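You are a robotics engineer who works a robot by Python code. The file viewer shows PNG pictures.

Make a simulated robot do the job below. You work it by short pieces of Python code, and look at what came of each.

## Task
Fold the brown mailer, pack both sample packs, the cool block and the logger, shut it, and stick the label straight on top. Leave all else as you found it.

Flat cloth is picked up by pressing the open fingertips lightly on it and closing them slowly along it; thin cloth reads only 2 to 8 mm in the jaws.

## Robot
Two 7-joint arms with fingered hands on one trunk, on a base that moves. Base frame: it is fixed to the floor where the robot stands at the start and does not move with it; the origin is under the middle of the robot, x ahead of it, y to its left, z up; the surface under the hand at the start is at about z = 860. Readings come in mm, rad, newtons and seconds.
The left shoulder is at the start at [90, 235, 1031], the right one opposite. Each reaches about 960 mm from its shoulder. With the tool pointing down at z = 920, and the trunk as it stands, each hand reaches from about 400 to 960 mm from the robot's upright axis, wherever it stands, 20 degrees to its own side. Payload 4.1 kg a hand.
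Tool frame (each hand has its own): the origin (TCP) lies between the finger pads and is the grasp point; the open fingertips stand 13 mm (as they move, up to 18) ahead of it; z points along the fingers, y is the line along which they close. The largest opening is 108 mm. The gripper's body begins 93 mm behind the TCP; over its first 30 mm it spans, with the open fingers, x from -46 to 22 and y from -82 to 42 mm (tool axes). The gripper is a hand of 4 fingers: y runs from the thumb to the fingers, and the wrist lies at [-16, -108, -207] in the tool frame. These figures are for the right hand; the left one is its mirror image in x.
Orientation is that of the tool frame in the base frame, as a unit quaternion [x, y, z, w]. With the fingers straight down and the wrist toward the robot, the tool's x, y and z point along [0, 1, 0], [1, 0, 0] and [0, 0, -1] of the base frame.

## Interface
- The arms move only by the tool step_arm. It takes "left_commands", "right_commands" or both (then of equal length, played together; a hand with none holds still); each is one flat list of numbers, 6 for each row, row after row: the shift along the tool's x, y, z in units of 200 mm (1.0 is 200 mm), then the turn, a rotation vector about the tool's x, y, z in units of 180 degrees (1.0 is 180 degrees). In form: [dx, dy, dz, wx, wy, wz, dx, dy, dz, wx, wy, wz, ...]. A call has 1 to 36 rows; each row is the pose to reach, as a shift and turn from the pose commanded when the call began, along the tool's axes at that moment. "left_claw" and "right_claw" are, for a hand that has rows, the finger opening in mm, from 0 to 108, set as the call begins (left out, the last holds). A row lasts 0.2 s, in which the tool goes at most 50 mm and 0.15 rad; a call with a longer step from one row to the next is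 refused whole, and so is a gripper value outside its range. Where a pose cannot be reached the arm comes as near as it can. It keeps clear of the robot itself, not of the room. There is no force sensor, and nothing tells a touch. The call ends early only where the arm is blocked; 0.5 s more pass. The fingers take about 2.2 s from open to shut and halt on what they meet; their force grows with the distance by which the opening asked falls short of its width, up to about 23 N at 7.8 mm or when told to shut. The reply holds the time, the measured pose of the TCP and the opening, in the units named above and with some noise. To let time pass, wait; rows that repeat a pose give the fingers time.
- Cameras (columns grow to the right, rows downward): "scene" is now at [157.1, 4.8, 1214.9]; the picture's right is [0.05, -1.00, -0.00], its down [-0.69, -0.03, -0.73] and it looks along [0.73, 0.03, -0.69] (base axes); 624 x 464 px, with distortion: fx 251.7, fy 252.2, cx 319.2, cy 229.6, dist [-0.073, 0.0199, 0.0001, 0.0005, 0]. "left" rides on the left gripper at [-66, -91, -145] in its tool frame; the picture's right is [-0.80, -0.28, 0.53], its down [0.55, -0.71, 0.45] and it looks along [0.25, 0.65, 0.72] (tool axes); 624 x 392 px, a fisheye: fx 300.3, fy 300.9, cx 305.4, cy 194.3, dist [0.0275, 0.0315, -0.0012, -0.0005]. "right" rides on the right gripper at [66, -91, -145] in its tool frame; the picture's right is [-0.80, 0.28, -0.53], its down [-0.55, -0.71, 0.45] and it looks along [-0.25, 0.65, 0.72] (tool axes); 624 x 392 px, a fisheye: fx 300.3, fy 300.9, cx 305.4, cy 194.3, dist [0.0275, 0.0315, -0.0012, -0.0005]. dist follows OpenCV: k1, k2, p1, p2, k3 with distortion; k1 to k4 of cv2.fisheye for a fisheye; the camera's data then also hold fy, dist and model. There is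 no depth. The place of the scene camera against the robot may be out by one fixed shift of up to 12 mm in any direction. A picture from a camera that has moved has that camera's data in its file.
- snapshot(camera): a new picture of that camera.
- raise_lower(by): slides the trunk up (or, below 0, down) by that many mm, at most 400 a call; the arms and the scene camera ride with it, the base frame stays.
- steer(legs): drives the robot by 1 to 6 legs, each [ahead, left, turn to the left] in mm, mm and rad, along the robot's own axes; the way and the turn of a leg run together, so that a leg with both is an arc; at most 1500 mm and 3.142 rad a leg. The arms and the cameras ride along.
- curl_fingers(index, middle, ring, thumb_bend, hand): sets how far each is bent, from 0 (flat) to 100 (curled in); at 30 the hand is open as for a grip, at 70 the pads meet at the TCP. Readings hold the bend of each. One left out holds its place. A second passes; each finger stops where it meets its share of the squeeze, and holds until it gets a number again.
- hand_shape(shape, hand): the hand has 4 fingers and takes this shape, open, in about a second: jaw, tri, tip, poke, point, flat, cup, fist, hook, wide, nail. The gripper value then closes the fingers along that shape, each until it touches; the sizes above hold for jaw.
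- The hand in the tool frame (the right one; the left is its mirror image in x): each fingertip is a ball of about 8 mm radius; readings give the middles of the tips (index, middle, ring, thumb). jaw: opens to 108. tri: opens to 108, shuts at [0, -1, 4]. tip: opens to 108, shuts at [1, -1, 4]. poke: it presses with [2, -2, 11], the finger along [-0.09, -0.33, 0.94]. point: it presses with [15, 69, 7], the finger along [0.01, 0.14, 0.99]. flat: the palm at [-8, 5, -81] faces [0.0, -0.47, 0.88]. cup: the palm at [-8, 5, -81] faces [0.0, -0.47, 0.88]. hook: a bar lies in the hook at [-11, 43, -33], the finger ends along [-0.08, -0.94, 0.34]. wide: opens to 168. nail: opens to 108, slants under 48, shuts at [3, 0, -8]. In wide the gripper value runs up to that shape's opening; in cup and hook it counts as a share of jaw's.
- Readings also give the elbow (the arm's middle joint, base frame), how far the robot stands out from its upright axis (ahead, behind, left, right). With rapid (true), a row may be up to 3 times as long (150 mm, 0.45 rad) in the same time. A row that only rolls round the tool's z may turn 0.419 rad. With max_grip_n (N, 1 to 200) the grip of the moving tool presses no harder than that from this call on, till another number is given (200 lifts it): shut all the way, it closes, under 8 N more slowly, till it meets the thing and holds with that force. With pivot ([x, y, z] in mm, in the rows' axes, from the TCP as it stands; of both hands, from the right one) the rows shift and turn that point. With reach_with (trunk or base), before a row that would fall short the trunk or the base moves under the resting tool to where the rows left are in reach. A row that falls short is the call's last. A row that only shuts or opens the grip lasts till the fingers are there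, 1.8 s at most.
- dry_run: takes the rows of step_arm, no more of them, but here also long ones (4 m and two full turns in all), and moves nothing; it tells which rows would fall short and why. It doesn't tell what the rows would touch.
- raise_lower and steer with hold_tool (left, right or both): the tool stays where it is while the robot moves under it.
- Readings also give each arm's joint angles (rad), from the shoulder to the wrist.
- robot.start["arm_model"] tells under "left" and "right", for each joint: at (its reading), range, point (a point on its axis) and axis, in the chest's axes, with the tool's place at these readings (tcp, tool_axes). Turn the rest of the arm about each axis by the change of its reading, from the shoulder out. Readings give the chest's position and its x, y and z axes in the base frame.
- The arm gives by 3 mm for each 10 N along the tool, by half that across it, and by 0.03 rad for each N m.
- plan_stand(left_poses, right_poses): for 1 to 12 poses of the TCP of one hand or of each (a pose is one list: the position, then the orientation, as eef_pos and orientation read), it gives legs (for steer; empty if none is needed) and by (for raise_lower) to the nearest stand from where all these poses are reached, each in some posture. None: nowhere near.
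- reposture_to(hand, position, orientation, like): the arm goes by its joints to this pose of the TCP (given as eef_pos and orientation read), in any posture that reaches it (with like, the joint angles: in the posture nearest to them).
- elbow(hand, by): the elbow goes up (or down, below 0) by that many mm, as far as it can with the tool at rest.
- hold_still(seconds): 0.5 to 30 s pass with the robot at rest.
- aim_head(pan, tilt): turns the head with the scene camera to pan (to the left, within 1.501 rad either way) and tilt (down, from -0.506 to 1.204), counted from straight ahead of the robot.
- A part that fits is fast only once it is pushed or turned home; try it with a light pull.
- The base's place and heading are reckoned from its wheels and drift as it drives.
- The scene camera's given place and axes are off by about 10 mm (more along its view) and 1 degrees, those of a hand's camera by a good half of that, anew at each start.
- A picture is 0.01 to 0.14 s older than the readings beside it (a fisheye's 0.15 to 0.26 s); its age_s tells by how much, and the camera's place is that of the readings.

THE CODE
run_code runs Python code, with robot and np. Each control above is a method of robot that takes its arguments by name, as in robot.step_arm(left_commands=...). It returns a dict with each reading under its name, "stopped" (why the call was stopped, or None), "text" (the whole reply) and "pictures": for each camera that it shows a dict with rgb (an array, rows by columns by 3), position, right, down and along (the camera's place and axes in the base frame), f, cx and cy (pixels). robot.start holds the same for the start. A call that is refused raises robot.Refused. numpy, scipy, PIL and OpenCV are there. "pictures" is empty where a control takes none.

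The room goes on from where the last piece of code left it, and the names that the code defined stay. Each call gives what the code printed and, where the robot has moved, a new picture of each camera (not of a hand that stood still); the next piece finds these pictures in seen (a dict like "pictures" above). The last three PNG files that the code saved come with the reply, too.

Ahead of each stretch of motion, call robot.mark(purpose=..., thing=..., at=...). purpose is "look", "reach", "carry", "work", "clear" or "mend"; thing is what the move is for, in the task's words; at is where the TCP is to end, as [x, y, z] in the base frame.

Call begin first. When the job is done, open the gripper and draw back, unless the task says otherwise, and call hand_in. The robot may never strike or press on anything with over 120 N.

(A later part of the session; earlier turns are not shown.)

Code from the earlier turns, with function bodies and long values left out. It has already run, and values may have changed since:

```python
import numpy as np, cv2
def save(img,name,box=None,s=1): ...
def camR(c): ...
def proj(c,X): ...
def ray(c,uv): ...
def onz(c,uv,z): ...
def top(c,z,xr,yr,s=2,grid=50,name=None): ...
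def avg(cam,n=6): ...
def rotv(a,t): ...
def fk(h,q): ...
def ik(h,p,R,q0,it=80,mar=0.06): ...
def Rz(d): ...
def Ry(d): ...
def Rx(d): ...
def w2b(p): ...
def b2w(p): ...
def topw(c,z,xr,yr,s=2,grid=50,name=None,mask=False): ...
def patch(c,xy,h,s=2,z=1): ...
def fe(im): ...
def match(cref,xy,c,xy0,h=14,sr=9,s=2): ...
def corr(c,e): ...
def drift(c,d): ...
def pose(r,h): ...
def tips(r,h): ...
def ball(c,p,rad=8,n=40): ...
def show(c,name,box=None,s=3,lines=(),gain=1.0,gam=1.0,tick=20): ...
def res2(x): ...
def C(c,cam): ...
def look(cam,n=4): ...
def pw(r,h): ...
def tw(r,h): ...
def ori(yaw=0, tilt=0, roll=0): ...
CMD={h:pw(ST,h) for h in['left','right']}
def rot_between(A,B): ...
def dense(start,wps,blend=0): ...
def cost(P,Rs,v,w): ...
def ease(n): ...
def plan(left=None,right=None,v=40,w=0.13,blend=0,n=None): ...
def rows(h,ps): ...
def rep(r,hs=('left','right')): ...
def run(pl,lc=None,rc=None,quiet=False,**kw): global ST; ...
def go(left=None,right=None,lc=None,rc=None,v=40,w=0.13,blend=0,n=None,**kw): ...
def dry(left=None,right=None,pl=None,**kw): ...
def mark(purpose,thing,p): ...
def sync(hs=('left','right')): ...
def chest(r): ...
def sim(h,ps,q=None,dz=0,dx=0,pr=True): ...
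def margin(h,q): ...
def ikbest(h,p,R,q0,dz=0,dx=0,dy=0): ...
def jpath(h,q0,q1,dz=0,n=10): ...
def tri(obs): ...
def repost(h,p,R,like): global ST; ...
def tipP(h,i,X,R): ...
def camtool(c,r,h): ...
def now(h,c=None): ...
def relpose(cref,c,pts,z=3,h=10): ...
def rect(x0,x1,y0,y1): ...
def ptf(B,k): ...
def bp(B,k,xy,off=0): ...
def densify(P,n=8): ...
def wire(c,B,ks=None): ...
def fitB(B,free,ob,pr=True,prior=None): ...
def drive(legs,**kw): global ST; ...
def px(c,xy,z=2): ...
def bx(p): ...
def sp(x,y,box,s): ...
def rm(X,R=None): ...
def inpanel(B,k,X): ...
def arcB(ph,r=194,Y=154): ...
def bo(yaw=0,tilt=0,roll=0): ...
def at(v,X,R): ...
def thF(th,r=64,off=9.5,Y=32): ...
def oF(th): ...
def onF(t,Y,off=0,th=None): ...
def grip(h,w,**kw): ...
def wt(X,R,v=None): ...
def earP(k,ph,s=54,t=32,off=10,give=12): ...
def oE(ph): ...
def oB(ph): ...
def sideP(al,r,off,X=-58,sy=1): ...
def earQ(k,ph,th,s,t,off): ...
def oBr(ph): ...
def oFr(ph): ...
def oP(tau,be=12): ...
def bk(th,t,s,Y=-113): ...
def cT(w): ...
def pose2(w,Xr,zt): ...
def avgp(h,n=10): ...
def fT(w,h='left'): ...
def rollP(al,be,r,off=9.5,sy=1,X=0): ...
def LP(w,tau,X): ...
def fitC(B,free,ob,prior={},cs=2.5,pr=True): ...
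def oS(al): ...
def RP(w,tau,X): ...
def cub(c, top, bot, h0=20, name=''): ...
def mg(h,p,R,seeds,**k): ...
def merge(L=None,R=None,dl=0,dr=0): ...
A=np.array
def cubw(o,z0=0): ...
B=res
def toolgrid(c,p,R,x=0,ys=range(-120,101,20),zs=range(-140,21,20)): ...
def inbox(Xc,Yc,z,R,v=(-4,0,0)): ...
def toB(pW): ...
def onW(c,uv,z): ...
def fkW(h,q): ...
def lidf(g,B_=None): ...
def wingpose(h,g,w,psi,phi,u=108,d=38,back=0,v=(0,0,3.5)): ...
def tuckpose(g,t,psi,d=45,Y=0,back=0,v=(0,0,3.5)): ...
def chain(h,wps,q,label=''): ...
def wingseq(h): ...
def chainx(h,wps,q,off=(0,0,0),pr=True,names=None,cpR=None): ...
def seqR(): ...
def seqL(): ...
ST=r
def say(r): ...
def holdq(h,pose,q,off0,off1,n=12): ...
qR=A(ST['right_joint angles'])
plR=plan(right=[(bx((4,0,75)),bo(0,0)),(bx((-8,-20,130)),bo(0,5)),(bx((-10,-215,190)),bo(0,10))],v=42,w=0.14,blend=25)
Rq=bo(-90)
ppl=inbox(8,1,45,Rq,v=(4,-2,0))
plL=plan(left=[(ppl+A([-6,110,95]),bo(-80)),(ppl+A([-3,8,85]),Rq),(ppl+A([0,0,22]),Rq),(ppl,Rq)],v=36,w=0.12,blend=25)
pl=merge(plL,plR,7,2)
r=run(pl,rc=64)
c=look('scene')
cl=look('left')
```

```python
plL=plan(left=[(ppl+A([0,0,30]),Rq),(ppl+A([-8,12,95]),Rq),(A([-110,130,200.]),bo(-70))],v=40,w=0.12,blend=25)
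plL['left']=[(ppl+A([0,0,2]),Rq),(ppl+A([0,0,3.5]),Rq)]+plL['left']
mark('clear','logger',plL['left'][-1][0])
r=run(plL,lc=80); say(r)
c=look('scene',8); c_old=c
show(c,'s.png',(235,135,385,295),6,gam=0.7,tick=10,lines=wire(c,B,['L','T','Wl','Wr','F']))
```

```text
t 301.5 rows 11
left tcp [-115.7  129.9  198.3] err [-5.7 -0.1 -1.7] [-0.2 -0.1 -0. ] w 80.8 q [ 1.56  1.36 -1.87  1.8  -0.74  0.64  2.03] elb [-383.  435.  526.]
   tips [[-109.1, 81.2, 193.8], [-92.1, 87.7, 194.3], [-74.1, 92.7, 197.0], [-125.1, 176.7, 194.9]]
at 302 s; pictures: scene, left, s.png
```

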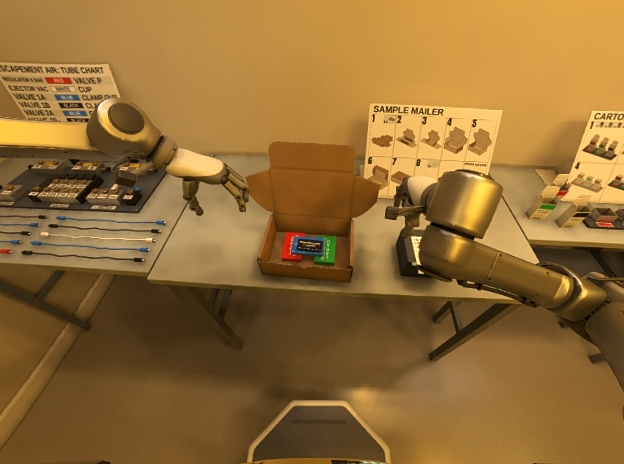

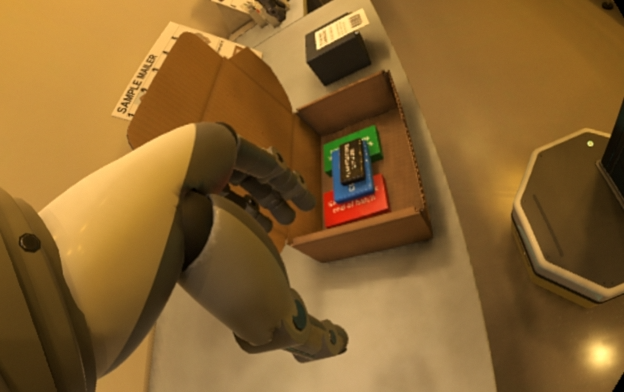

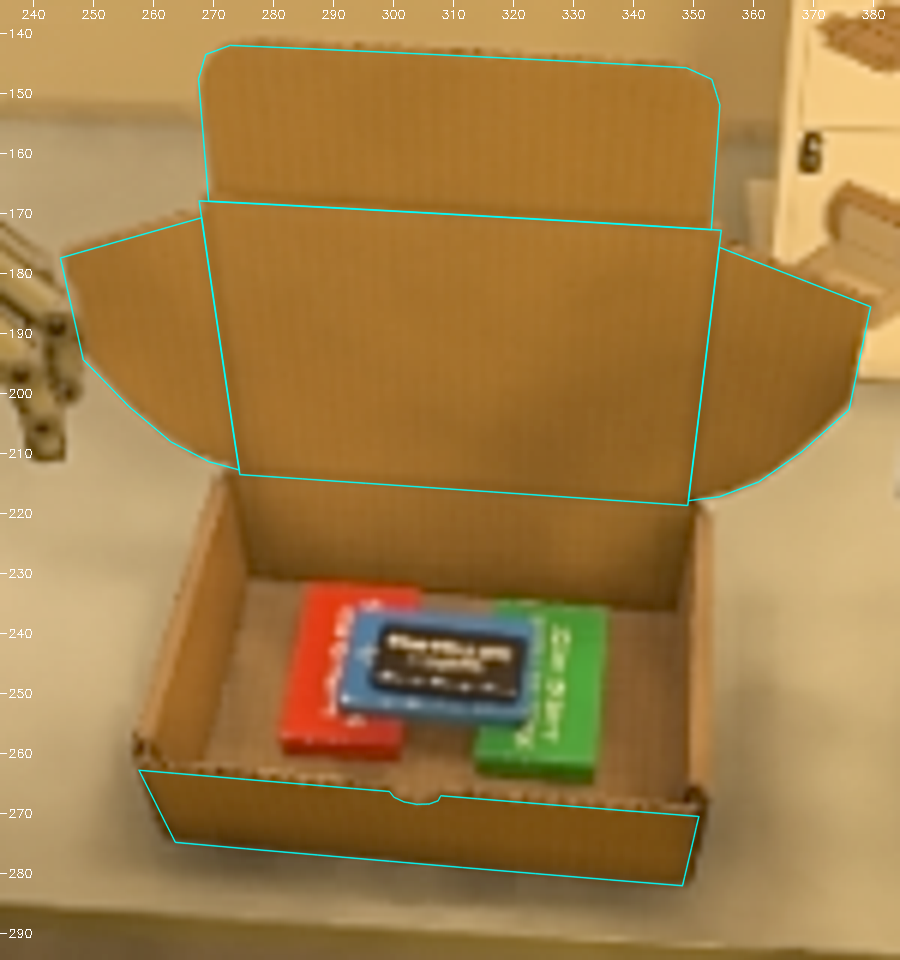

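```python
cp,cR=chest(ST); hd=np.degrees(np.arctan2(cR[1,0],cR[0,0])); print(cp,hd)
qR=A(ST['right_joint angles']); qL=A(ST['left_joint angles'])
def stand(Dd,dz):
    p=bx((-Dd,0,0)); p[2]=cp[2]+dz; return p,Rz(B['a']-hd)@cR
def ride(pose,st):
    Dr=st[1]@cR.T; return st[0]+Dr@(pose[0]-cp),Dr@pose[1]
def wingseq(h,e=38): return [wingpose(h,95,0,10,58,back=70),wingpose(h,95,0,10,58),wingpose(h,93,45,50,58),wingpose(h,88,93,64,56),wingpose(h,66,93,64,(56+e)/2),wingpose(h,45,93,64,e),wingpose(h,45,93,64,e,back=70)]
for Dd in (720,760,800,840):
  for dz in (0,-60,-120):
    st=stand(Dd,dz)
    _,a=chainx('right',[ride(CMD['right'],st)]+seqR()[1:],qR,pr=False,cpR=st)
    _,b=chainx('left',wingseq('left'),(0.6,0.5,-0.2,1.3,0.9,-1.0,1.0),pr=False,cpR=st)
    print(Dd,dz,'R',a[:,0].round(1).tolist(),a[:,1].max().round(),'L',b[:,0].round(1).tolist(),b[:,1].max().round())
```

```text
[-654.78 -123.3   419.9 ] 3.0831742142746656
720 0 R [0.1, 0.2, 0.5, 0.5, 0.7, 0.7, 0.5, 0.5, 0.9, 0.5, 0.4, 0.2, 0.1, 0.1, 0.2, 0.3, 0.6, 0.5, 0.3, 0.3, 0.3] 0.0 L [0.8, 0.5, 0.4, 0.4, 0.3, 0.3] 0.0
720 -60 R [0.1, 0.2, 0.4, 0.5, 0.7, 0.7, 0.4, 0.4, 0.9, 0.5, 0.3, 0.2, 0.1, 0.1, 0.2, 0.3, 0.5, 0.5, 0.2, 0.4, 0.4] 0.0 L [0.9, 0.6, 0.5, 0.5, 0.4, 0.5] 0.0
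720 -120 R [0.1, 0.2, 0.4, 0.5, 0.7, 0.6, 0.3, 0.4, 0.9, 0.5, 0.3, 0.2, 0.1, 0.1, 0.1, 0.3, 0.5, 0.5, 0.1, 0.4, 0.4] 0.0 L [0.8, 0.5, 0.4, 0.5, 0.5, 0.5] 0.0
760 0 R [0.1, 0.3, 0.6, 0.6, 0.7, 0.7, 0.6, 0.6, 1.0, 0.1, 0.1, 0.1, 0.4, 0.5, 0.1, 0.1, 0.1, 0.1, 0.1, 0.4, 0.5] 85.0 L [0.8, 0.5, 0.4, 0.4, 0.2, 0.3] 0.0
760 -60 R [0.1, 0.3, 0.6, 0.6, 0.7, 0.8, 0.5, 0.6, 1.2, 0.5, 0.3, 0.1, 0.1, 0.1, 0.2, 0.4, 0.6, 0.6, 0.3, 0.3, 0.4] 0.0 L [0.9, 0.6, 0.5, 0.5, 0.4, 0.4] 0.0
760 -120 R [0.1, 0.3, 0.6, 0.6, 0.8, 0.8, 0.5, 0.5, 1.1, 0.5, 0.3, 0.2, 0.1, 0.1, 0.2, 0.4, 0.6, 0.6, 0.2, 0.4, 0.4] 0.0 L [0.8, 0.6, 0.5, 0.5, 0.5, 0.5] 0.0
800 0 R [0.1, 0.4, 0.5, 0.5, 0.6, 0.7, 0.7, 0.1, 0.2, 0.1, 0.1, 0.1, 0.4, 0.6, 0.1, 0.1, 0.1, 0.1, 0.1, 0.5, 0.5] 64.0 L [0.8, 0.5, 0.4, 0.4, 0.2, 0.2] 0.0
800 -60 R [0.1, 0.3, 0.1, 0.1, 0.1, 0.3, 0.2, 0.7, 0.9, 0.6, 0.5, 0.5, 0.3, 0.4, 0.5, 0.4, 0.4, 0.4, 0.4, 0.3, 0.4] 0.0 L [0.8, 0.6, 0.5, 0.5, 0.3, 0.4] 0.0
800 -120 R [0.1, 0.4, 0.3, 0.1, 0.4, 0.4, 0.4, 0.7, 0.8, 0.6, 0.5, 0.5, 0.5, 0.5, 0.4, 0.3, 0.3, 0.3, 0.3, 0.4, 0.3] 106.0 L [0.9, 0.7, 0.6, 0.6, 0.5, 0.5] 0.0
840 0 R [0.1, 0.2, 0.2, 0.1, 0.2, 0.4, 0.1, 0.1, 0.1, 0.1, 0.1, 0.1, 0.1, 0.1, 0.1, 0.1, 0.1, 0.1, 0.1, 0.1, 0.1] 95.0 L [0.3, 0.1, 0.1, 0.1, 0.1, 0.1] 131.0
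840 -60 R [0.1, 0.4, 0.4, 0.4, 0.3, 0.4, 0.1, 0.1, 0.1, 0.1, 0.1, 0.1, 0.1, 0.1, 0.2, 0.7, 0.7, 0.8, 0.6, 0.3, 0.3] 40.0 L [0.6, 0.6, 0.5, 0.5, 0.3, 0.3] 0.0
840 -120 R [0.1, 0.3, 0.3, 0.1, 0.2, 0.3, 0.2, 0.6, 0.6, 0.6, 0.5, 0.5, 0.4, 0.5, 0.5, 0.4, 0.5, 0.4, 0.4, 0.3, 0.1] 64.0 L [0.7, 0.7, 0.6, 0.6, 0.4, 0.4] 0.0
at 302 s; pictures: none, as the robot has not moved
```

```python
st=stand(740,-80)
print('R with tuck'); chainx('right',[ride(CMD['right'],st)]+seqR()[1:],qR,cpR=st)
print('R no tuck'); chainx('right',[ride(CMD['right'],st)]+seqR()[8:],qR,cpR=st)
print('L tuck'); chainx('left',[(bx((-100,100,300)),bo(0,10)),tuckpose(95,0,10,back=50),tuckpose(95,0,10),tuckpose(93,45,60),tuckpose(92,105,88),tuckpose(92,105,80,back=60),(bx((-40,230,250)),bo(0,30,-30))]+wingseq('left'),(0.6,0.4,-0.1,1.8,0.6,-1.7,0.5),cpR=st)
print(ride(CMD['left'],st)[0],ride(CMD['right'],st)[0])
```

```text
R with tuck
1 [-97. -95. 330.] [ 1.34  0.42 -0.68  1.63  0.57 -1.8   1.01] mar 0.06 err 0.1 elb [-381. -334.  303.] wr [-240. -106.  515.]
2 [ -3. -69. 325.] [ 1.53  0.28 -0.74  1.03  0.66 -1.53  0.84] mar 0.24 err 0.0 elb [-372. -259.  361.] wr [-130.  -80.  522.]
3 [  1. -69. 275.] [ 1.45  0.28 -0.76  1.07  0.62 -1.48  0.87] mar 0.5 err 0.0 elb [-373. -266.  329.] wr [-125.  -80.  472.]
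4 [-41. -67. 263.] [ 1.04  0.41 -1.    1.57 -0.48 -1.2   1.44] mar 0.53 err 0.0 elb [-422. -358.  185.] wr [-274.  -75.  285.]
5 [-57. -67. 218.] [ 0.94  0.39 -1.15  1.27 -1.26 -1.21  2.03] mar 0.79 err 0.0 elb [-446. -357.  143.] wr [-272.  -75.  124.]
6 [-116.  -65.  231.] [ 0.86  0.42 -1.11  1.6  -1.08 -1.24  1.72] mar 0.77 err 0.0 elb [-466. -378.  124.] wr [-341.  -72.  168.]
7 [-144. -294.  250.] [ 0.84  1.29 -0.89  2.06  0.41 -0.55  1.58] mar 0.43 err 0.0 elb [-589. -618.  304.] wr [-328. -404.  344.]
8 [ -21. -275.  226.] [ 1.24  1.06 -1.14  1.47  1.63 -0.49  1.17] mar 0.47 err 0.1 elb [-482. -543.  345.] wr [-156. -432.  334.]
9 [ -12. -216.  188.] [ 1.23  0.96 -1.22  1.47  1.39 -0.41  1.4 ] mar 1.04 err 0.0 elb [-459. -516.  324.] wr [-147. -374.  296.]
10 [ -44. -203.  190.] [ 1.01  0.79 -1.03  1.79  0.24 -1.23  2.52] mar 0.48 err 0.2 elb [-461. -489.  232.] wr [-250. -231.  297.]
11 [ -64. -173.  187.] [ 1.03  0.63 -1.08  1.79  0.06 -1.58  2.69] mar 0.31 err 0.0 elb [-438. -435.  210.] wr [-276. -147.  282.]
12 [-101. -171.  163.] [ 0.93  0.63 -1.22  1.82 -0.31 -1.6   2.84] mar 0.16 err 0.0 elb [-461. -444.  174.] wr [-329. -137.  203.]
13 [-126. -170.  129.] [ 0.79  0.56 -1.25  1.69 -0.7  -1.59  2.94] mar 0.06 err 0.1 elb [-492. -430.  120.] wr [-355. -126.  114.]
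14 [-193. -187.  140.] [ 0.72  0.63 -1.27  1.92 -0.76 -1.71  2.87] mar 0.08 err 0.0 elb [-519. -461.  112.] wr [-422. -142.  126.]
15 [-171. -213.  240.] [ 1.32  1.16 -1.23  2.18  0.76 -1.17  1.77] mar 0.16 err 0.2 elb [-500. -560.  382.] wr [-325. -267.  407.]
16 [-122.  -64.  175.] [ 1.59  0.59 -1.38  1.54  1.25 -1.36  1.32] mar 0.37 err 0.0 elb [-383. -359.  399.] wr [-185.  -78.  400.]
17 [-141.  -64.  121.] [ 1.41  0.64 -1.62  1.91  0.3  -1.42  1.88] mar 0.59 err 0.0 elb [-394. -400.  328.] wr [-324.  -73.  266.]
18 [-196.  -62.   90.] [ 1.44  0.65 -1.52  1.95  0.79 -1.38  1.74] mar 0.56 err 0.0 elb [-394. -401.  344.] wr [-304.  -74.  297.]
19 [-240. -380.  140.] [ 0.91  1.42 -1.68  2.09 -0.96 -1.24  2.38] mar 0.24 err 0.0 elb [-621. -635.  328.] wr [-473. -396.  150.]
20 [-170. -380.   74.] [ 0.84  1.11 -1.66  1.59 -1.19 -1.39  2.62] mar 0.38 err 0.0 elb [-563. -588.  238.] wr [-398. -396.   23.]
21 [-146.  -63.   90.] [ 0.96  0.48 -1.58  1.55 -0.9  -1.5   2.04] mar 0.41 err 0.1 elb [-450. -391.  153.] wr [-377.  -80.   59.]
R no tuck
1 [ -21. -275.  226.] [ 0.89  0.44  0.04  1.41  0.93 -1.31  0.88] mar 0.08 err 0.2 elb [-451. -403.  160.] wr [-157. -432.  334.]
2 [ -12. -216.  188.] [ 0.87  0.34 -0.03  1.4   0.84 -1.22  0.91] mar 0.72 err 0.0 elb [-452. -369.  139.] wr [-147. -374.  296.]
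3 [ -44. -203.  190.] [ 0.72  0.08 -0.17  1.69 -0.16 -1.34  1.61] mar 0.48 err 0.2 elb [-495. -280.   71.] wr [-250. -231.  297.]
4 [ -64. -173.  187.] [ 0.69 -0.05 -0.27  1.65 -0.54 -1.39  1.84] mar 0.35 err 0.0 elb [-512. -231.   60.] wr [-276. -147.  282.]
5 [-101. -171.  163.] [ 0.48 -0.02 -0.4   1.71 -0.82 -1.13  2.05] mar 0.36 err 0.0 elb [-576. -252.   11.] wr [-329. -137.  203.]
6 [-126. -170.  129.] [ 0.34  0.03 -0.47  1.6  -1.23 -0.94  2.46] mar 0.4 err 0.0 elb [-623. -274.  -13.] wr [-355. -126.  114.]
7 [-193. -187.  140.] [ 0.19  0.05 -0.51  1.84 -1.21 -0.97  2.34] mar 0.44 err 0.0 elb [-678. -285.  -31.] wr [-422. -142.  126.]
8 [-171. -213.  240.] [ 0.82  0.52 -0.36  2.11  0.48 -1.77  1.1 ] mar 0.24 err 0.2 elb [-472. -427.  144.] wr [-326. -267.  407.]
9 [-122.  -64.  175.] [ 1.2   0.26 -0.66  1.45  0.66 -1.85  0.97] mar 0.14 err 0.0 elb [-394. -290.  231.] wr [-185.  -78.  400.]
10 [-141.  -64.  121.] [ 0.89  0.36 -0.96  1.83 -0.04 -1.55  1.21] mar 0.16 err 0.2 elb [-453. -354.  131.] wr [-324.  -73.  266.]
11 [-196.  -62.   90.] [ 0.9   0.3  -0.83  1.85  0.34 -1.82  1.13] mar 0.19 err 0.0 elb [-449. -332.  130.] wr [-304.  -74.  297.]
12 [-240. -380.  140.] [ 0.01  0.85 -0.38  2.07 -0.88 -0.58  1.61] mar 0.2 err 0.1 elb [-754. -561.   80.] wr [-473. -396.  150.]
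13 [-170. -380.   74.] [ 0.12  0.67 -0.3   1.57 -2.   -0.51  2.64] mar 0.36 err 0.1 elb [-709. -511.   41.] wr [-398. -396.   23.]
14 [-146.  -63.   90.] [ 0.22 -0.13 -0.33  1.5  -2.   -0.38  1.87] mar 0.27 err 0.1 elb [-667. -220.  -23.] wr [-377.  -80.   59.]
L tuck
1 [ -3. -69. 325.] [ 1.56  0.33 -0.83  1.05  0.75 -1.5   0.89] mar 0.08 err 0.1 elb [-356.  159.  373.] wr [-128.  -48.  522.]
2 [  1. -69. 275.] [ 1.48  0.32 -0.86  1.09  0.71 -1.45  0.92] mar 0.53 err 0.0 elb [-356.  166.  342.] wr [-124.  -48.  472.]
3 [-41. -67. 263.] [ 1.1   0.46 -1.09  1.58 -0.44 -1.24  1.52] mar 0.56 err 0.0 elb [-391.  261.  207.] wr [-273.  -43.  285.]
4 [-57. -67. 218.] [ 0.99  0.41 -1.25  1.28 -1.18 -1.27  2.06] mar 0.73 err 0.0 elb [-413.  255.  161.] wr [-271.  -43.  124.]
5 [-116.  -65.  231.] [ 0.93  0.46 -1.2   1.61 -1.02 -1.32  1.76] mar 0.69 err 0.0 elb [-427.  280.  147.] wr [-340.  -40.  168.]
6 [-127.  166.  250.] [ 0.92  1.33 -1.01  2.04  0.32 -0.5   1.71] mar 0.43 err 0.0 elb [-547.  525.  326.] wr [-302.  290.  344.]
7 [ -6. 138. 226.] [ 1.37  1.09 -1.35  1.47  1.78 -0.38  1.14] mar 0.49 err 0.1 elb [-444.  437.  380.] wr [-130.  305.  334.]
8 [ -1.  79. 188.] [ 1.4   0.99 -1.51  1.47  1.48 -0.23  1.47] mar 1.04 err 0.1 elb [-420.  406.  371.] wr [-124.  247.  296.]
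9 [-34.  68. 190.] [ 1.08  0.84 -1.14  1.8   0.27 -1.19  2.61] mar 0.39 err 0.2 elb [-425.  392.  260.] wr [-238.  111.  297.]
10 [-56.  40. 187.] [ 1.1   0.68 -1.19  1.8   0.12 -1.57  2.78] mar 0.22 err 0.0 elb [-403.  337.  237.] wr [-270.   29.  282.]
11 [-93.  41. 163.] [ 1.01  0.67 -1.33  1.83 -0.25 -1.63  2.93] mar 0.07 err 0.0 elb [-421.  345.  201.] wr [-323.   23.  203.]
12 [-118.   42.  129.] [ 0.79  0.56 -1.26  1.69 -0.7  -1.59  2.94] mar 0.06 err 0.0 elb [-464.  328.  121.] wr [-350.   14.  115.]
13 [-184.   63.  140.] [ 0.72  0.63 -1.27  1.92 -0.76 -1.71  2.87] mar 0.08 err 0.0 elb [-489.  361.  112.] wr [-416.   36.  126.]
[-269.75  164.9   119.99] [-310.22 -242.83  110.01]
at 302 s; pictures: none, as the robot has not moved
```

```python
cp,cR=chest(ST); hd=np.degrees(np.arctan2(cR[1,0],cR[0,0]))
tg=bx((-730,0,0)); turn=B['a']-hd
d=(Rz(-(hd+turn/2))@(tg-cp))[:2]; print(d,turn)
mark('reach','mailer lid',ride(CMD['right'],stand(730,0))[0])
r=drive([[float(d[0]),float(d[1]),float(np.radians(turn))]]); say(r)
print(chest(ST))
c=look('scene',8); cl=look('left'); cr=look('right')
show(c,'s.png',None,2,lines=wire(c,B,['L','T','Wl','Wr','F']))
```

```text
[-169.63   86.21] -5.179104967376073
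None 303.8 [-827.37  -40.22  419.4 ]
left tcp [-266.6  163.1  198.7] err [-5.2  1.8 -1.3] [-0.3 -0.1  0. ] w 80.8 q [ 1.56  1.36 -1.87  1.8  -0.74  0.64  2.03] elb [-505.  486.  523.]
   tips [[-264.5, 114.0, 194.3], [-247.0, 118.9, 194.8], [-228.5, 122.3, 197.5], [-271.7, 210.6, 195.2]]
right tcp [-301.6 -246.5  191.3] err [ 1.4 -0.2  1.3] [ 0.4  0.  -0.1] w 64.6 q [ 0.62  0.81 -0.81  2.49  0.28 -1.85  1.3 ] elb [-550. -528.  219.]
   tips [[-261.3, -243.0, 192.6], [-262.7, -260.5, 193.5], [-266.2, -279.7, 197.9], [-340.8, -245.7, 181.2]]
(array([-827.37,  -40.22,  419.4 ]), array([[ 1.  ,  0.04,  0.  ],
       [-0.04,  1.  ,  0.  ],
       [-0.  , -0.  ,  1.  ]]))
at 304 s; pictures: scene, right, left, s.png
```

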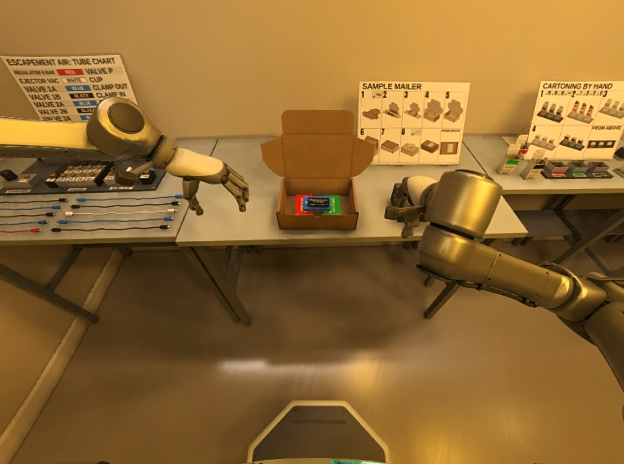

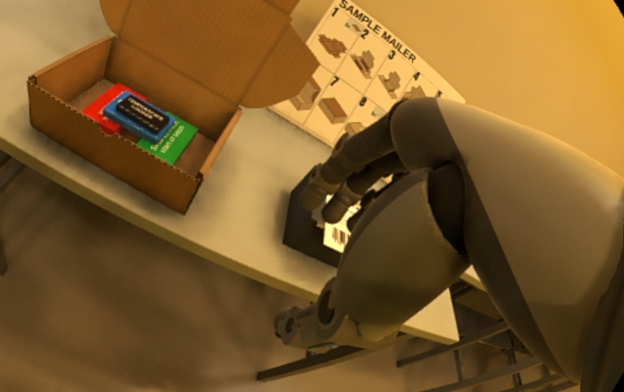

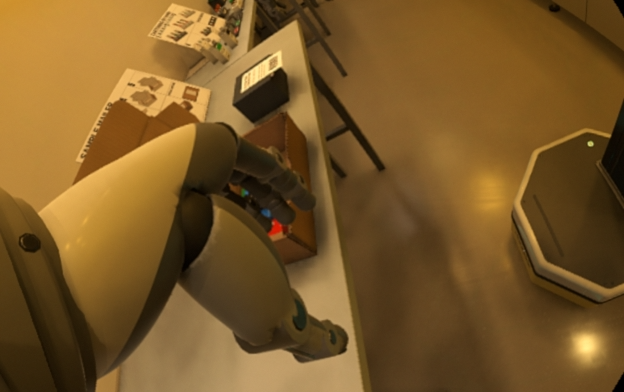

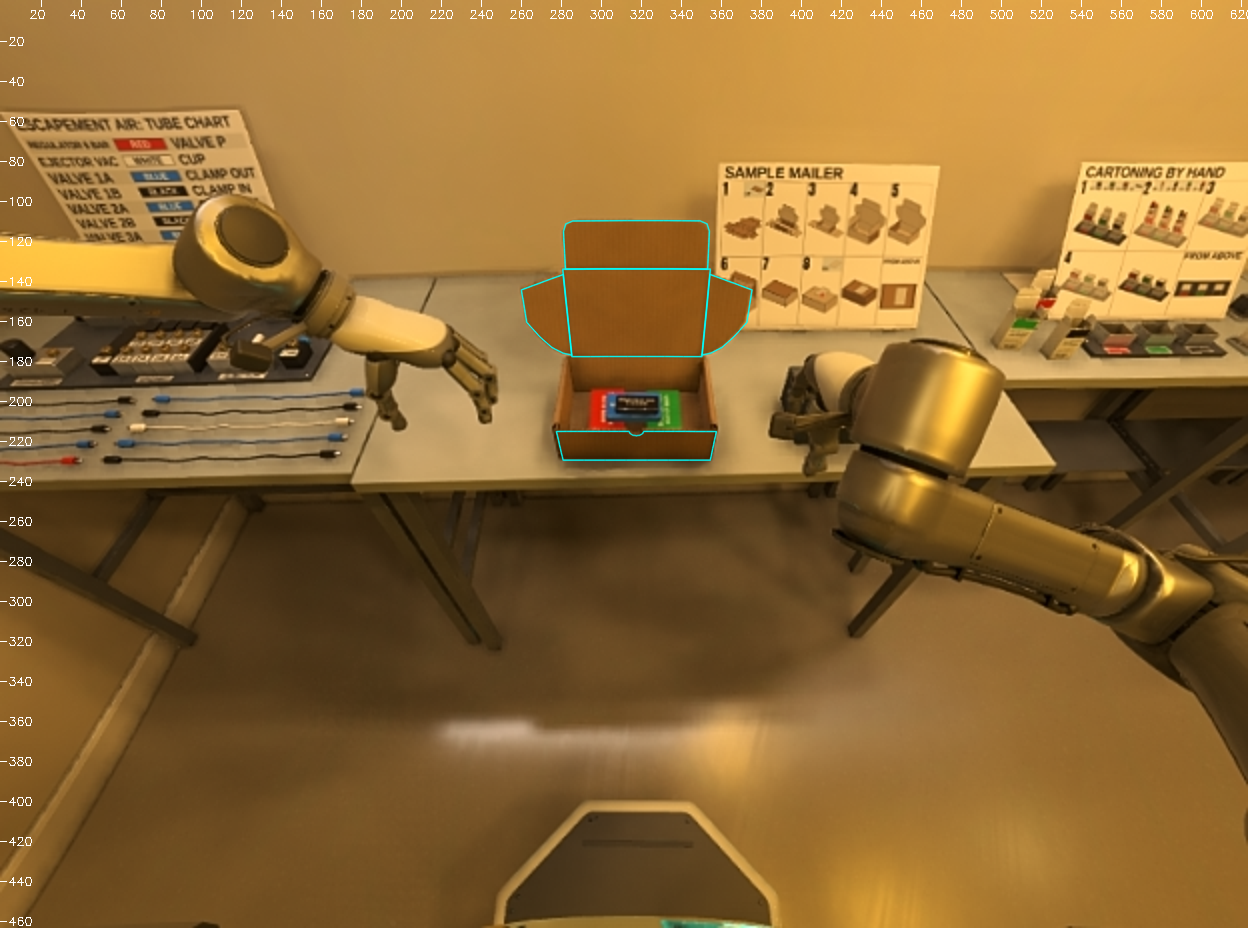

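```python
qL=A(ST['left_joint angles']); cp,cR=chest(ST)
for name,(pT,RT) in [('pre',wingpose('left',95,0,10,58,back=90)),('mid',(bx((-40,270,240)),bo(0,0,-45))),('near',(bx((-120,260,230)),bo(0,0,-35)))]:
  for seed in [(0.85,0.44,0.04,1.41,0.93,-1.31,0.88),(0.9,0.7,-0.3,1.41,1.1,-1.1,1.0)]:
    e=ik('left',cR.T@(pT-cp),cR.T@RT,A(seed)); qT=e[0]; print(name,pT.round(),qT.round(2),round(e[1],1))
    print('   ',[fkW('left',qL+(qT-qL)*f)[0].round().astype(int).tolist() for f in np.linspace(0,1,9)])
show(c,'s.png',(250,100,385,240),8,gam=0.7,tick=10); show(cr,'r.png',(0,0,330,230),4,gam=0.7,tick=10)
```

```text
pre [ -7. 155. 237.] [ 0.78  0.43  0.05  1.41  0.95 -1.24  0.79] 0.0
    [[-269, 163, 201], [-191, 61, 280], [-125, -1, 372], [-65, -12, 453], [-10, 21, 493], [34, 75, 478], [53, 124, 414], [39, 151, 323], [-7, 155, 237]]
pre [ -7. 155. 237.] [ 0.78  0.66 -0.26  1.43  1.17 -1.    0.94] 0.1
    [[-269, 163, 201], [-199, 81, 266], [-133, 33, 337], [-72, 25, 396], [-17, 50, 424], [23, 90, 412], [40, 128, 364], [29, 150, 298], [-7, 155, 237]]
mid [-126.  206.  240.] [ 0.57  0.56  0.1   1.81  1.08 -1.46  0.69] 0.0
    [[-269, 163, 201], [-206, 58, 274], [-151, 0, 357], [-100, -5, 424], [-55, 30, 451], [-27, 85, 430], [-28, 137, 374], [-63, 176, 304], [-126, 206, 240]]
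mid [-126.  206.  240.] [ 0.56  0.87 -0.18  1.82  1.27 -1.13  0.83] 0.0
    [[-269, 163, 201], [-215, 82, 261], [-161, 42, 325], [-109, 42, 373], [-67, 72, 390], [-42, 116, 373], [-44, 157, 331], [-73, 186, 281], [-126, 206, 240]]
near [-206.  199.  230.] [ 0.44  0.6   0.06  2.13  0.98 -1.59  0.81] 0.0
    [[-269, 163, 201], [-224, 53, 263], [-184, -10, 335], [-145, -23, 393], [-110, 4, 416], [-91, 53, 399], [-99, 106, 351], [-138, 155, 290], [-206, 199, 230]]
near [-206.  199.  230.] [ 0.43  0.96 -0.2   2.14  1.11 -1.21  1.  ] 0.0
    [[-269, 163, 201], [-232, 80, 252], [-194, 37, 307], [-156, 31, 348], [-124, 54, 363], [-109, 92, 349], [-116, 133, 314], [-149, 169, 270], [-206, 199, 230]]
at 304 s; pictures: s.png, r.png
```

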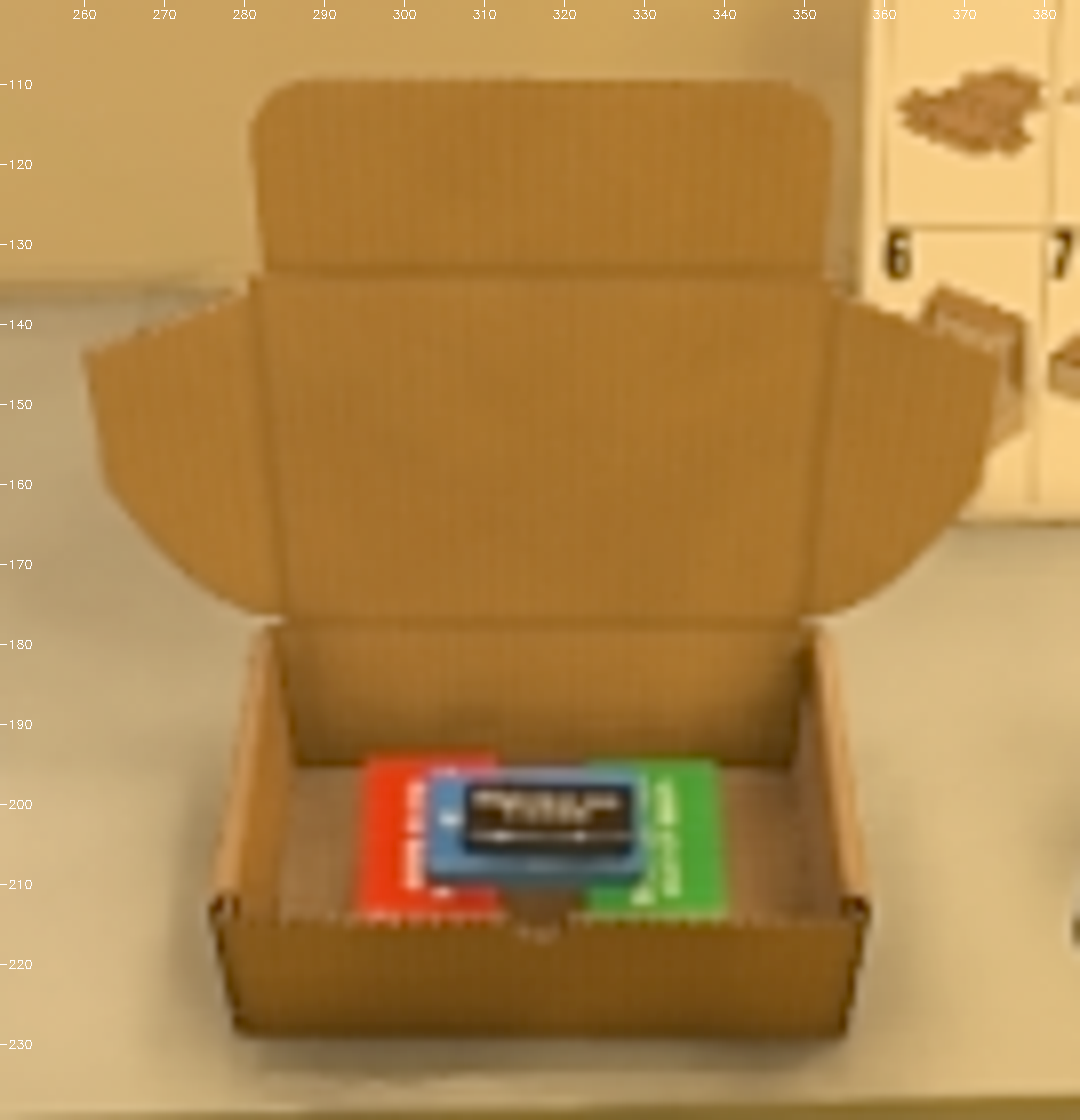

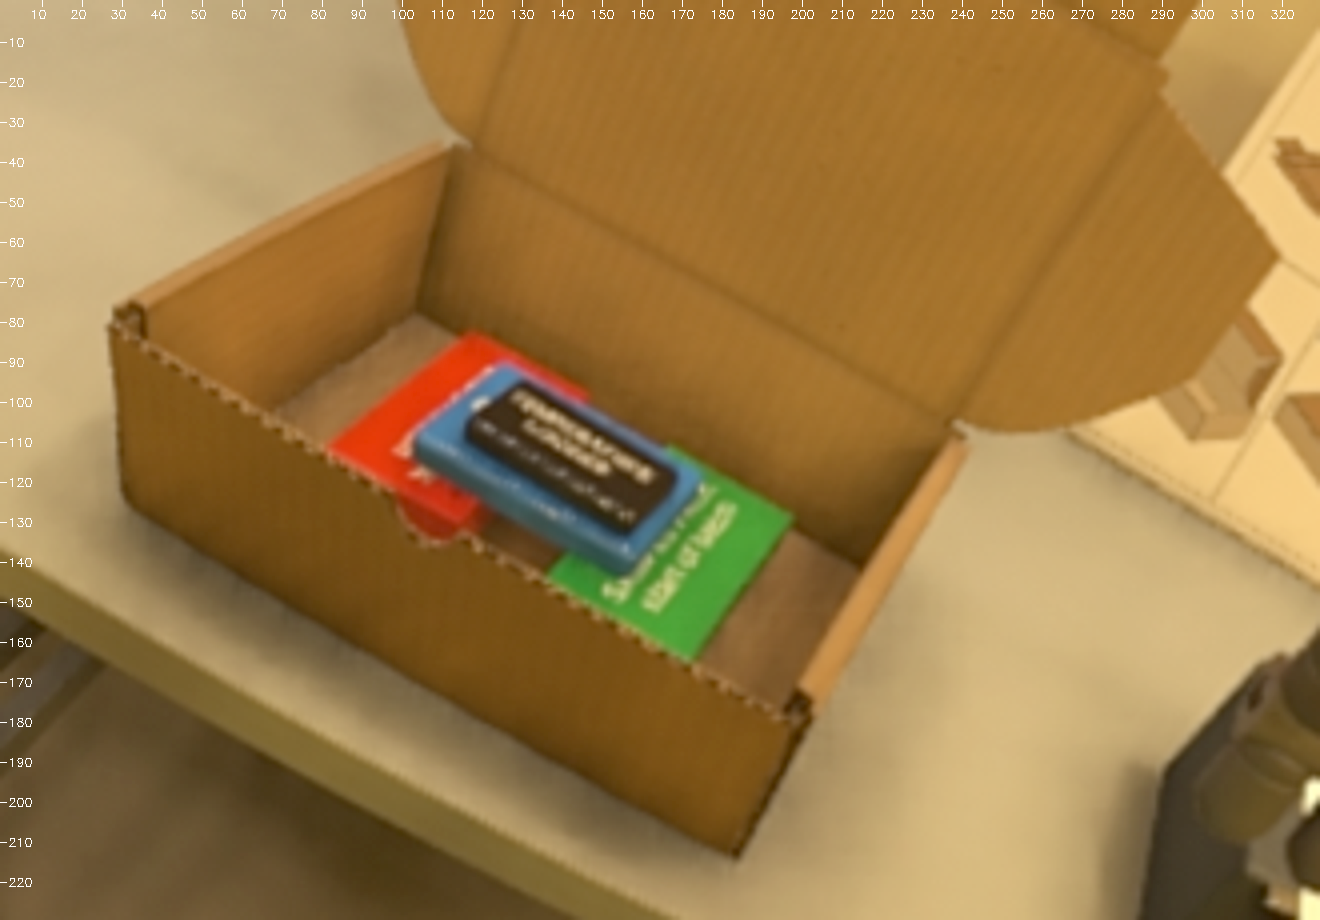

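```python
ob=[(c,'base',(76,110.7),(286.5,195.2)),(c,'base',(76,-110.7),(348.7,195.2)),(c,'base',(-79,119),(279,228.3)),(c,'base',(-79,-119),(355.3,228.3)),
(c,'L',(303,107),(280.6,133.7)),(c,'L',(303,-107),(354.2,133.7)),(c,'L',(154,107),(284.9,177.2)),(c,'L',(154,-107),(350,177.2)),
(c,'Wl',(272,172),(259.5,143.6)),(c,'Wr',(272,-172),(375,143.8)),(c,'F',(-152.5,114.7),(276.5,214.3)),(c,'F',(-152.5,-114.7),(357.3,214.5)),(c,'T',(370,0),(317.3,109.5)),
(cr,'Wr',(272,-172),(319.5,64)),(cr,'L',(303,-107),(291.5,17)),(cr,'L',(154,-107),(238,104)),(cr,'L',(154,107),(117.5,36)),(cr,'base',(-79,-119),(183.5,212.5)),(cr,'base',(76,110.7),(103.5,78)),(cr,'F',(-152.5,114.7),(26.5,80.5)),(cr,'F',(-152.5,-114.7),(200,181))]
B=fitC(B,['x','y','a','F','B','L','T','Wl','Wr'],ob)
pT,RT=bx((-120,260,230)),bo(0,0,-35)
for seed in [(0.44,0.6,0.06,2.13,0.98,-1.59,0.81),(0.43,0.78,-0.07,2.14,1.05,-1.4,0.9),(0.43,0.96,-0.2,2.14,1.11,-1.21,1.0)]:
    q,b=chainx('left',[(pT,RT)]+wingseq('left'),seed,pr=False); print(b[:,0].round(2),q.round(2))
```

```text
{'x': -90.8, 'y': -63.9, 'a': -2.0, 'F': 82.2, 'B': 87.3, 'L': -1.0, 'T': -4.8, 'Wl': -1.4, 'Wr': 1.4} z 1.8 cam [('scene', array([ 0.1, -0. , -0.5])), ('right', array([-0.1,  0. ,  1.3]))] res [-0.4 -0.1  0.3 -0.2  0.3  0.6  0.2  0.5 -0.4  0.1 -0.1 -0.   0.1 -0.4 -0.2 -0.5  0.2  0.1 -0.1  0.2  0.8  0.  -0.2 -0.3 -0.3 -0.   0.2 -0.1  0.4  0.  -1.1  0.1 -0.1
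 -0.3  1.3  1.5  0.7 -0.9  0.2  0.4 -2.4 -0.6]
[0.43 0.7  0.36 0.2  0.2  0.23 0.31] [ 0.03 -0.09 -0.33  1.67 -1.53 -0.67  2.6 ]
[0.42 0.81 0.49 0.34 0.34 0.27 0.31] [ 0.09  0.05 -0.48  1.68 -1.41 -0.85  2.62]
[0.42 0.92 0.61 0.46 0.47 0.24 0.27] [ 0.16  0.18 -0.61  1.68 -1.31 -1.01  2.66]
at 304 s; pictures: none, as the robot has not moved
```

```python
mark('reach','mailer wing (left)',pT)
r=repost('left',pT,RT,[0.43,0.9,-0.16,2.14,1.09,-1.27,0.97])
try: say(ST)
except Exception as e: print(e)
print(CMD['left'])
```

```text
None 306.7
left tcp [-201.4  200.1  229.7] err [ 0.4  0.1 -0.3] [-0.  -0.1 -0.2] w 80.9 q [ 0.45  1.05 -0.28  2.13  1.13 -1.12  1.04] elb [-578.  502.  265.]
   tips [[-153.4, 188.5, 230.9], [-153.8, 203.7, 220.9], [-152.4, 220.5, 212.4], [-248.7, 204.5, 223.9]]
(array([-201.84,  200.06,  230.  ]), array([[ 0.03,  1.  , -0.02],
       [ 0.82, -0.03, -0.57],
       [-0.57,  0.  , -0.82]]))
at 307 s; pictures: scene, left
```

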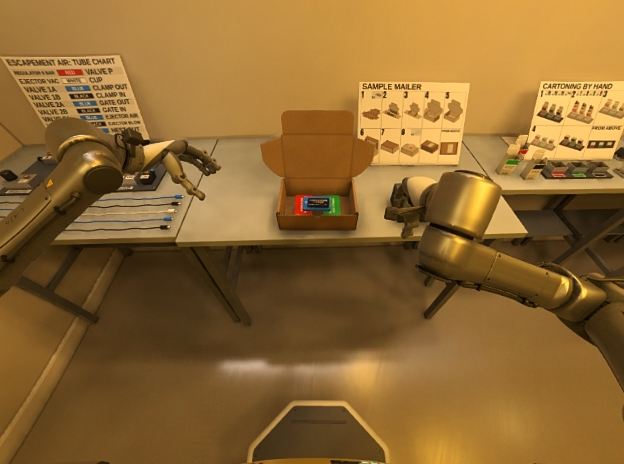

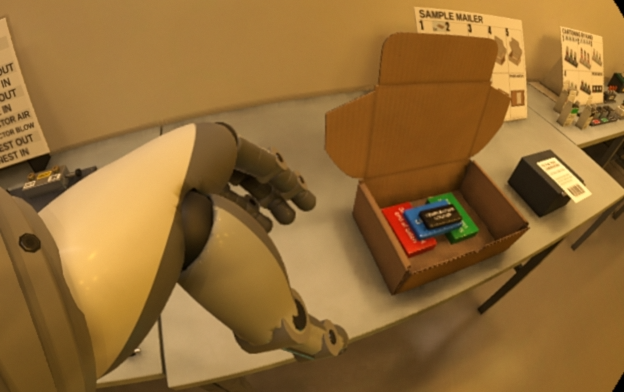

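```python
cl=look('left',6); c=look('scene',8); cr=look('right',6)
show(cl,'l.png',(310,20,545,305),4,gam=0.7,tick=10,lines=wire(cl,B,['L','T','Wl','Wr','F']))
show(cl,'l2.png',(310,20,545,305),4,gam=0.7,tick=10)
```

```text
at 307 s; pictures: l.png, l2.png
```

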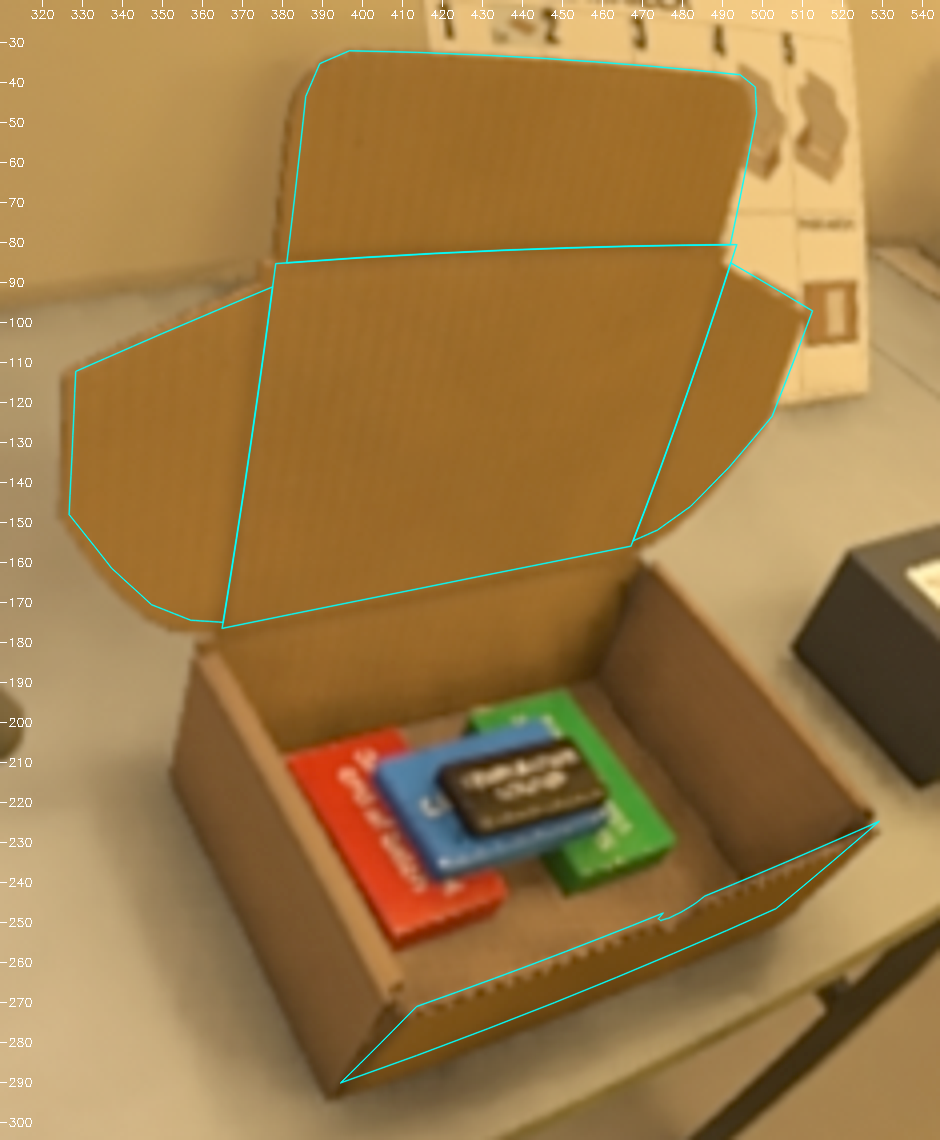

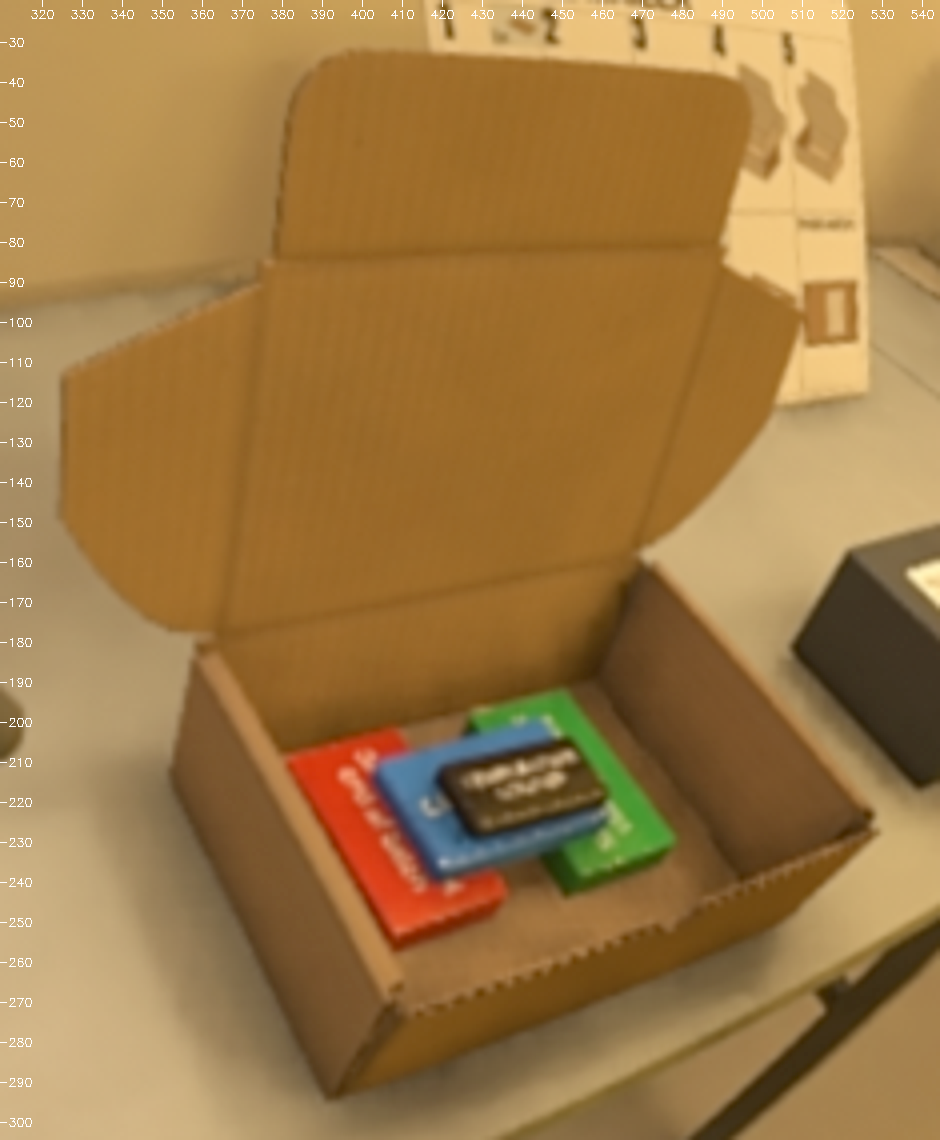

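```python
ob=[(c if o[0]['name']=='scene' else cr,)+o[1:] for o in ob] if 'name' in c else ob
ob2=ob+[(cl,'L',(303,107),(375,84.3)),(cl,'L',(303,-107),(491,80.5)),(cl,'L',(154,107),(364,179)),(cl,'L',(154,-107),(467.5,157.5)),(cl,'Wl',(272,172),(325,113)),(cl,'Wl',(218,172),(324.5,149)),(cl,'Wr',(272,-172),(510.5,97)),
(cl,'T',(356,101),(382.5,44)),(cl,'T',(356,-101),(497,47)),(cl,'F',(-152.5,-114.7),(528.5,226.5)),(cl,'F',(-152.5,114.7),(410.5,272.5)),(cl,'base',(-79,119),(391.5,293))]
B=fitC(B,['x','y','a','F','B','L','T','Wl','Wr'],ob2)
g0=180-B['B']-B['L']; print(g0, np.ravel(bp(B,'T',(348,0))), tuckpose(g0,B['T'],10)[0])
```

```text
{'x': -90.7, 'y': -62.7, 'a': -2.1, 'F': 81.9, 'B': 88.9, 'L': -4.8, 'T': -1.1, 'Wl': -0.9, 'Wr': 0.9} z 1.8 cam [('scene', array([-0.1,  1. ,  0.1])), ('right', array([-0.6,  1.1,  1.4])), ('left', array([ 0.7, -2.4,  0.2]))] res [-0.4 -0.1  0.2 -0.1  0.2  0.5  0.1  0.6 -0.2 -0.3 -0.2 -0.3  0.1  0.  -0.2  0.   0.4 -0.1 -0.3 -0.1  0.8  0.1 -0.3 -0.1 -0.3 -0.1  0.2 -0.5  0.7 -0.1 -1.5  0.7 -0.6
  0.   1.1  1.2  1.1 -1.   0.3  0.2 -2.6 -0.6 -0.1  0.7  0.1 -0.2 -0.3 -0.8 -0.6 -0.   0.5 -0.4  0.1  0.1  0.2  0.1  0.3 -0.5 -0.3  0.7 -0.2 -0.3  0.8  0.2 -1.   0.4]
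95.88770745137599 [  8.48 -66.32 271.67] [  8.22 -66.31 275.16]
at 307 s; pictures: none, as the robot has not moved
```

```python
tp=tuckpose(g0,-1,10); tb=tuckpose(g0,-1,10,back=58)
pl=plan(right=[(A([-110,-110,335.]),bo(0,8)),tb,tuckpose(g0,-1,10,back=15),tp],v=44,w=0.12,blend=20)
for p,R in pl['right']: print(p.round())
dry(pl=pl); sim('right',pl['right'],A(ST['right_joint angles']))
mark('reach','mailer tuck flap',tp[0])
r=run(pl,rc=44); say(r)
cl=look('left'); cr=look('right')
show(cl,'l.png',(310,0,624,305),3,gam=0.7,tick=10); show(cr,'r.png',None,2,gam=0.8)
```

```text
[-293. -239.  197.]
[-272. -225.  213.]
[-244. -205.  234.]
[-216. -185.  255.]
[-189. -165.  276.]
[-161. -146.  297.]
[-133. -126.  318.]
[-102. -107.  334.]
[-64. -92. 334.]
[-27. -78. 334.]
[  4. -66. 319.]
[  7. -66. 289.]
[  8. -66. 275.]
13 every row is in reach
right fingertips at the last pose, as now bent (base frame): [[639.0, 276.0, 1136.0], [642.0, 258.0, 1136.0], [645.0, 239.0, 1141.0], [563.0, 252.0, 1132.0]]
right worst 0.2 q [ 1.36  0.28 -0.87  1.09  0.62 -1.38  0.94] elbow [-373. -277.  371.]
t 310.5 rows 13
right tcp [  8.1 -68.5 276.1] err [-0.1 -2.2  0.9] [ 0.8 -0.1 -0.4] w 44.1 q [ 1.35  0.29 -0.85  1.13  0.6  -1.4   0.96] elb [-375. -287.  371.]
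   tips [[37.7, -61.3, 275.4], [37.6, -79.3, 274.6], [37.9, -97.0, 278.2], [-21.6, -69.9, 270.1]]
at 311 s; pictures: scene, right, l.png, r.png
```

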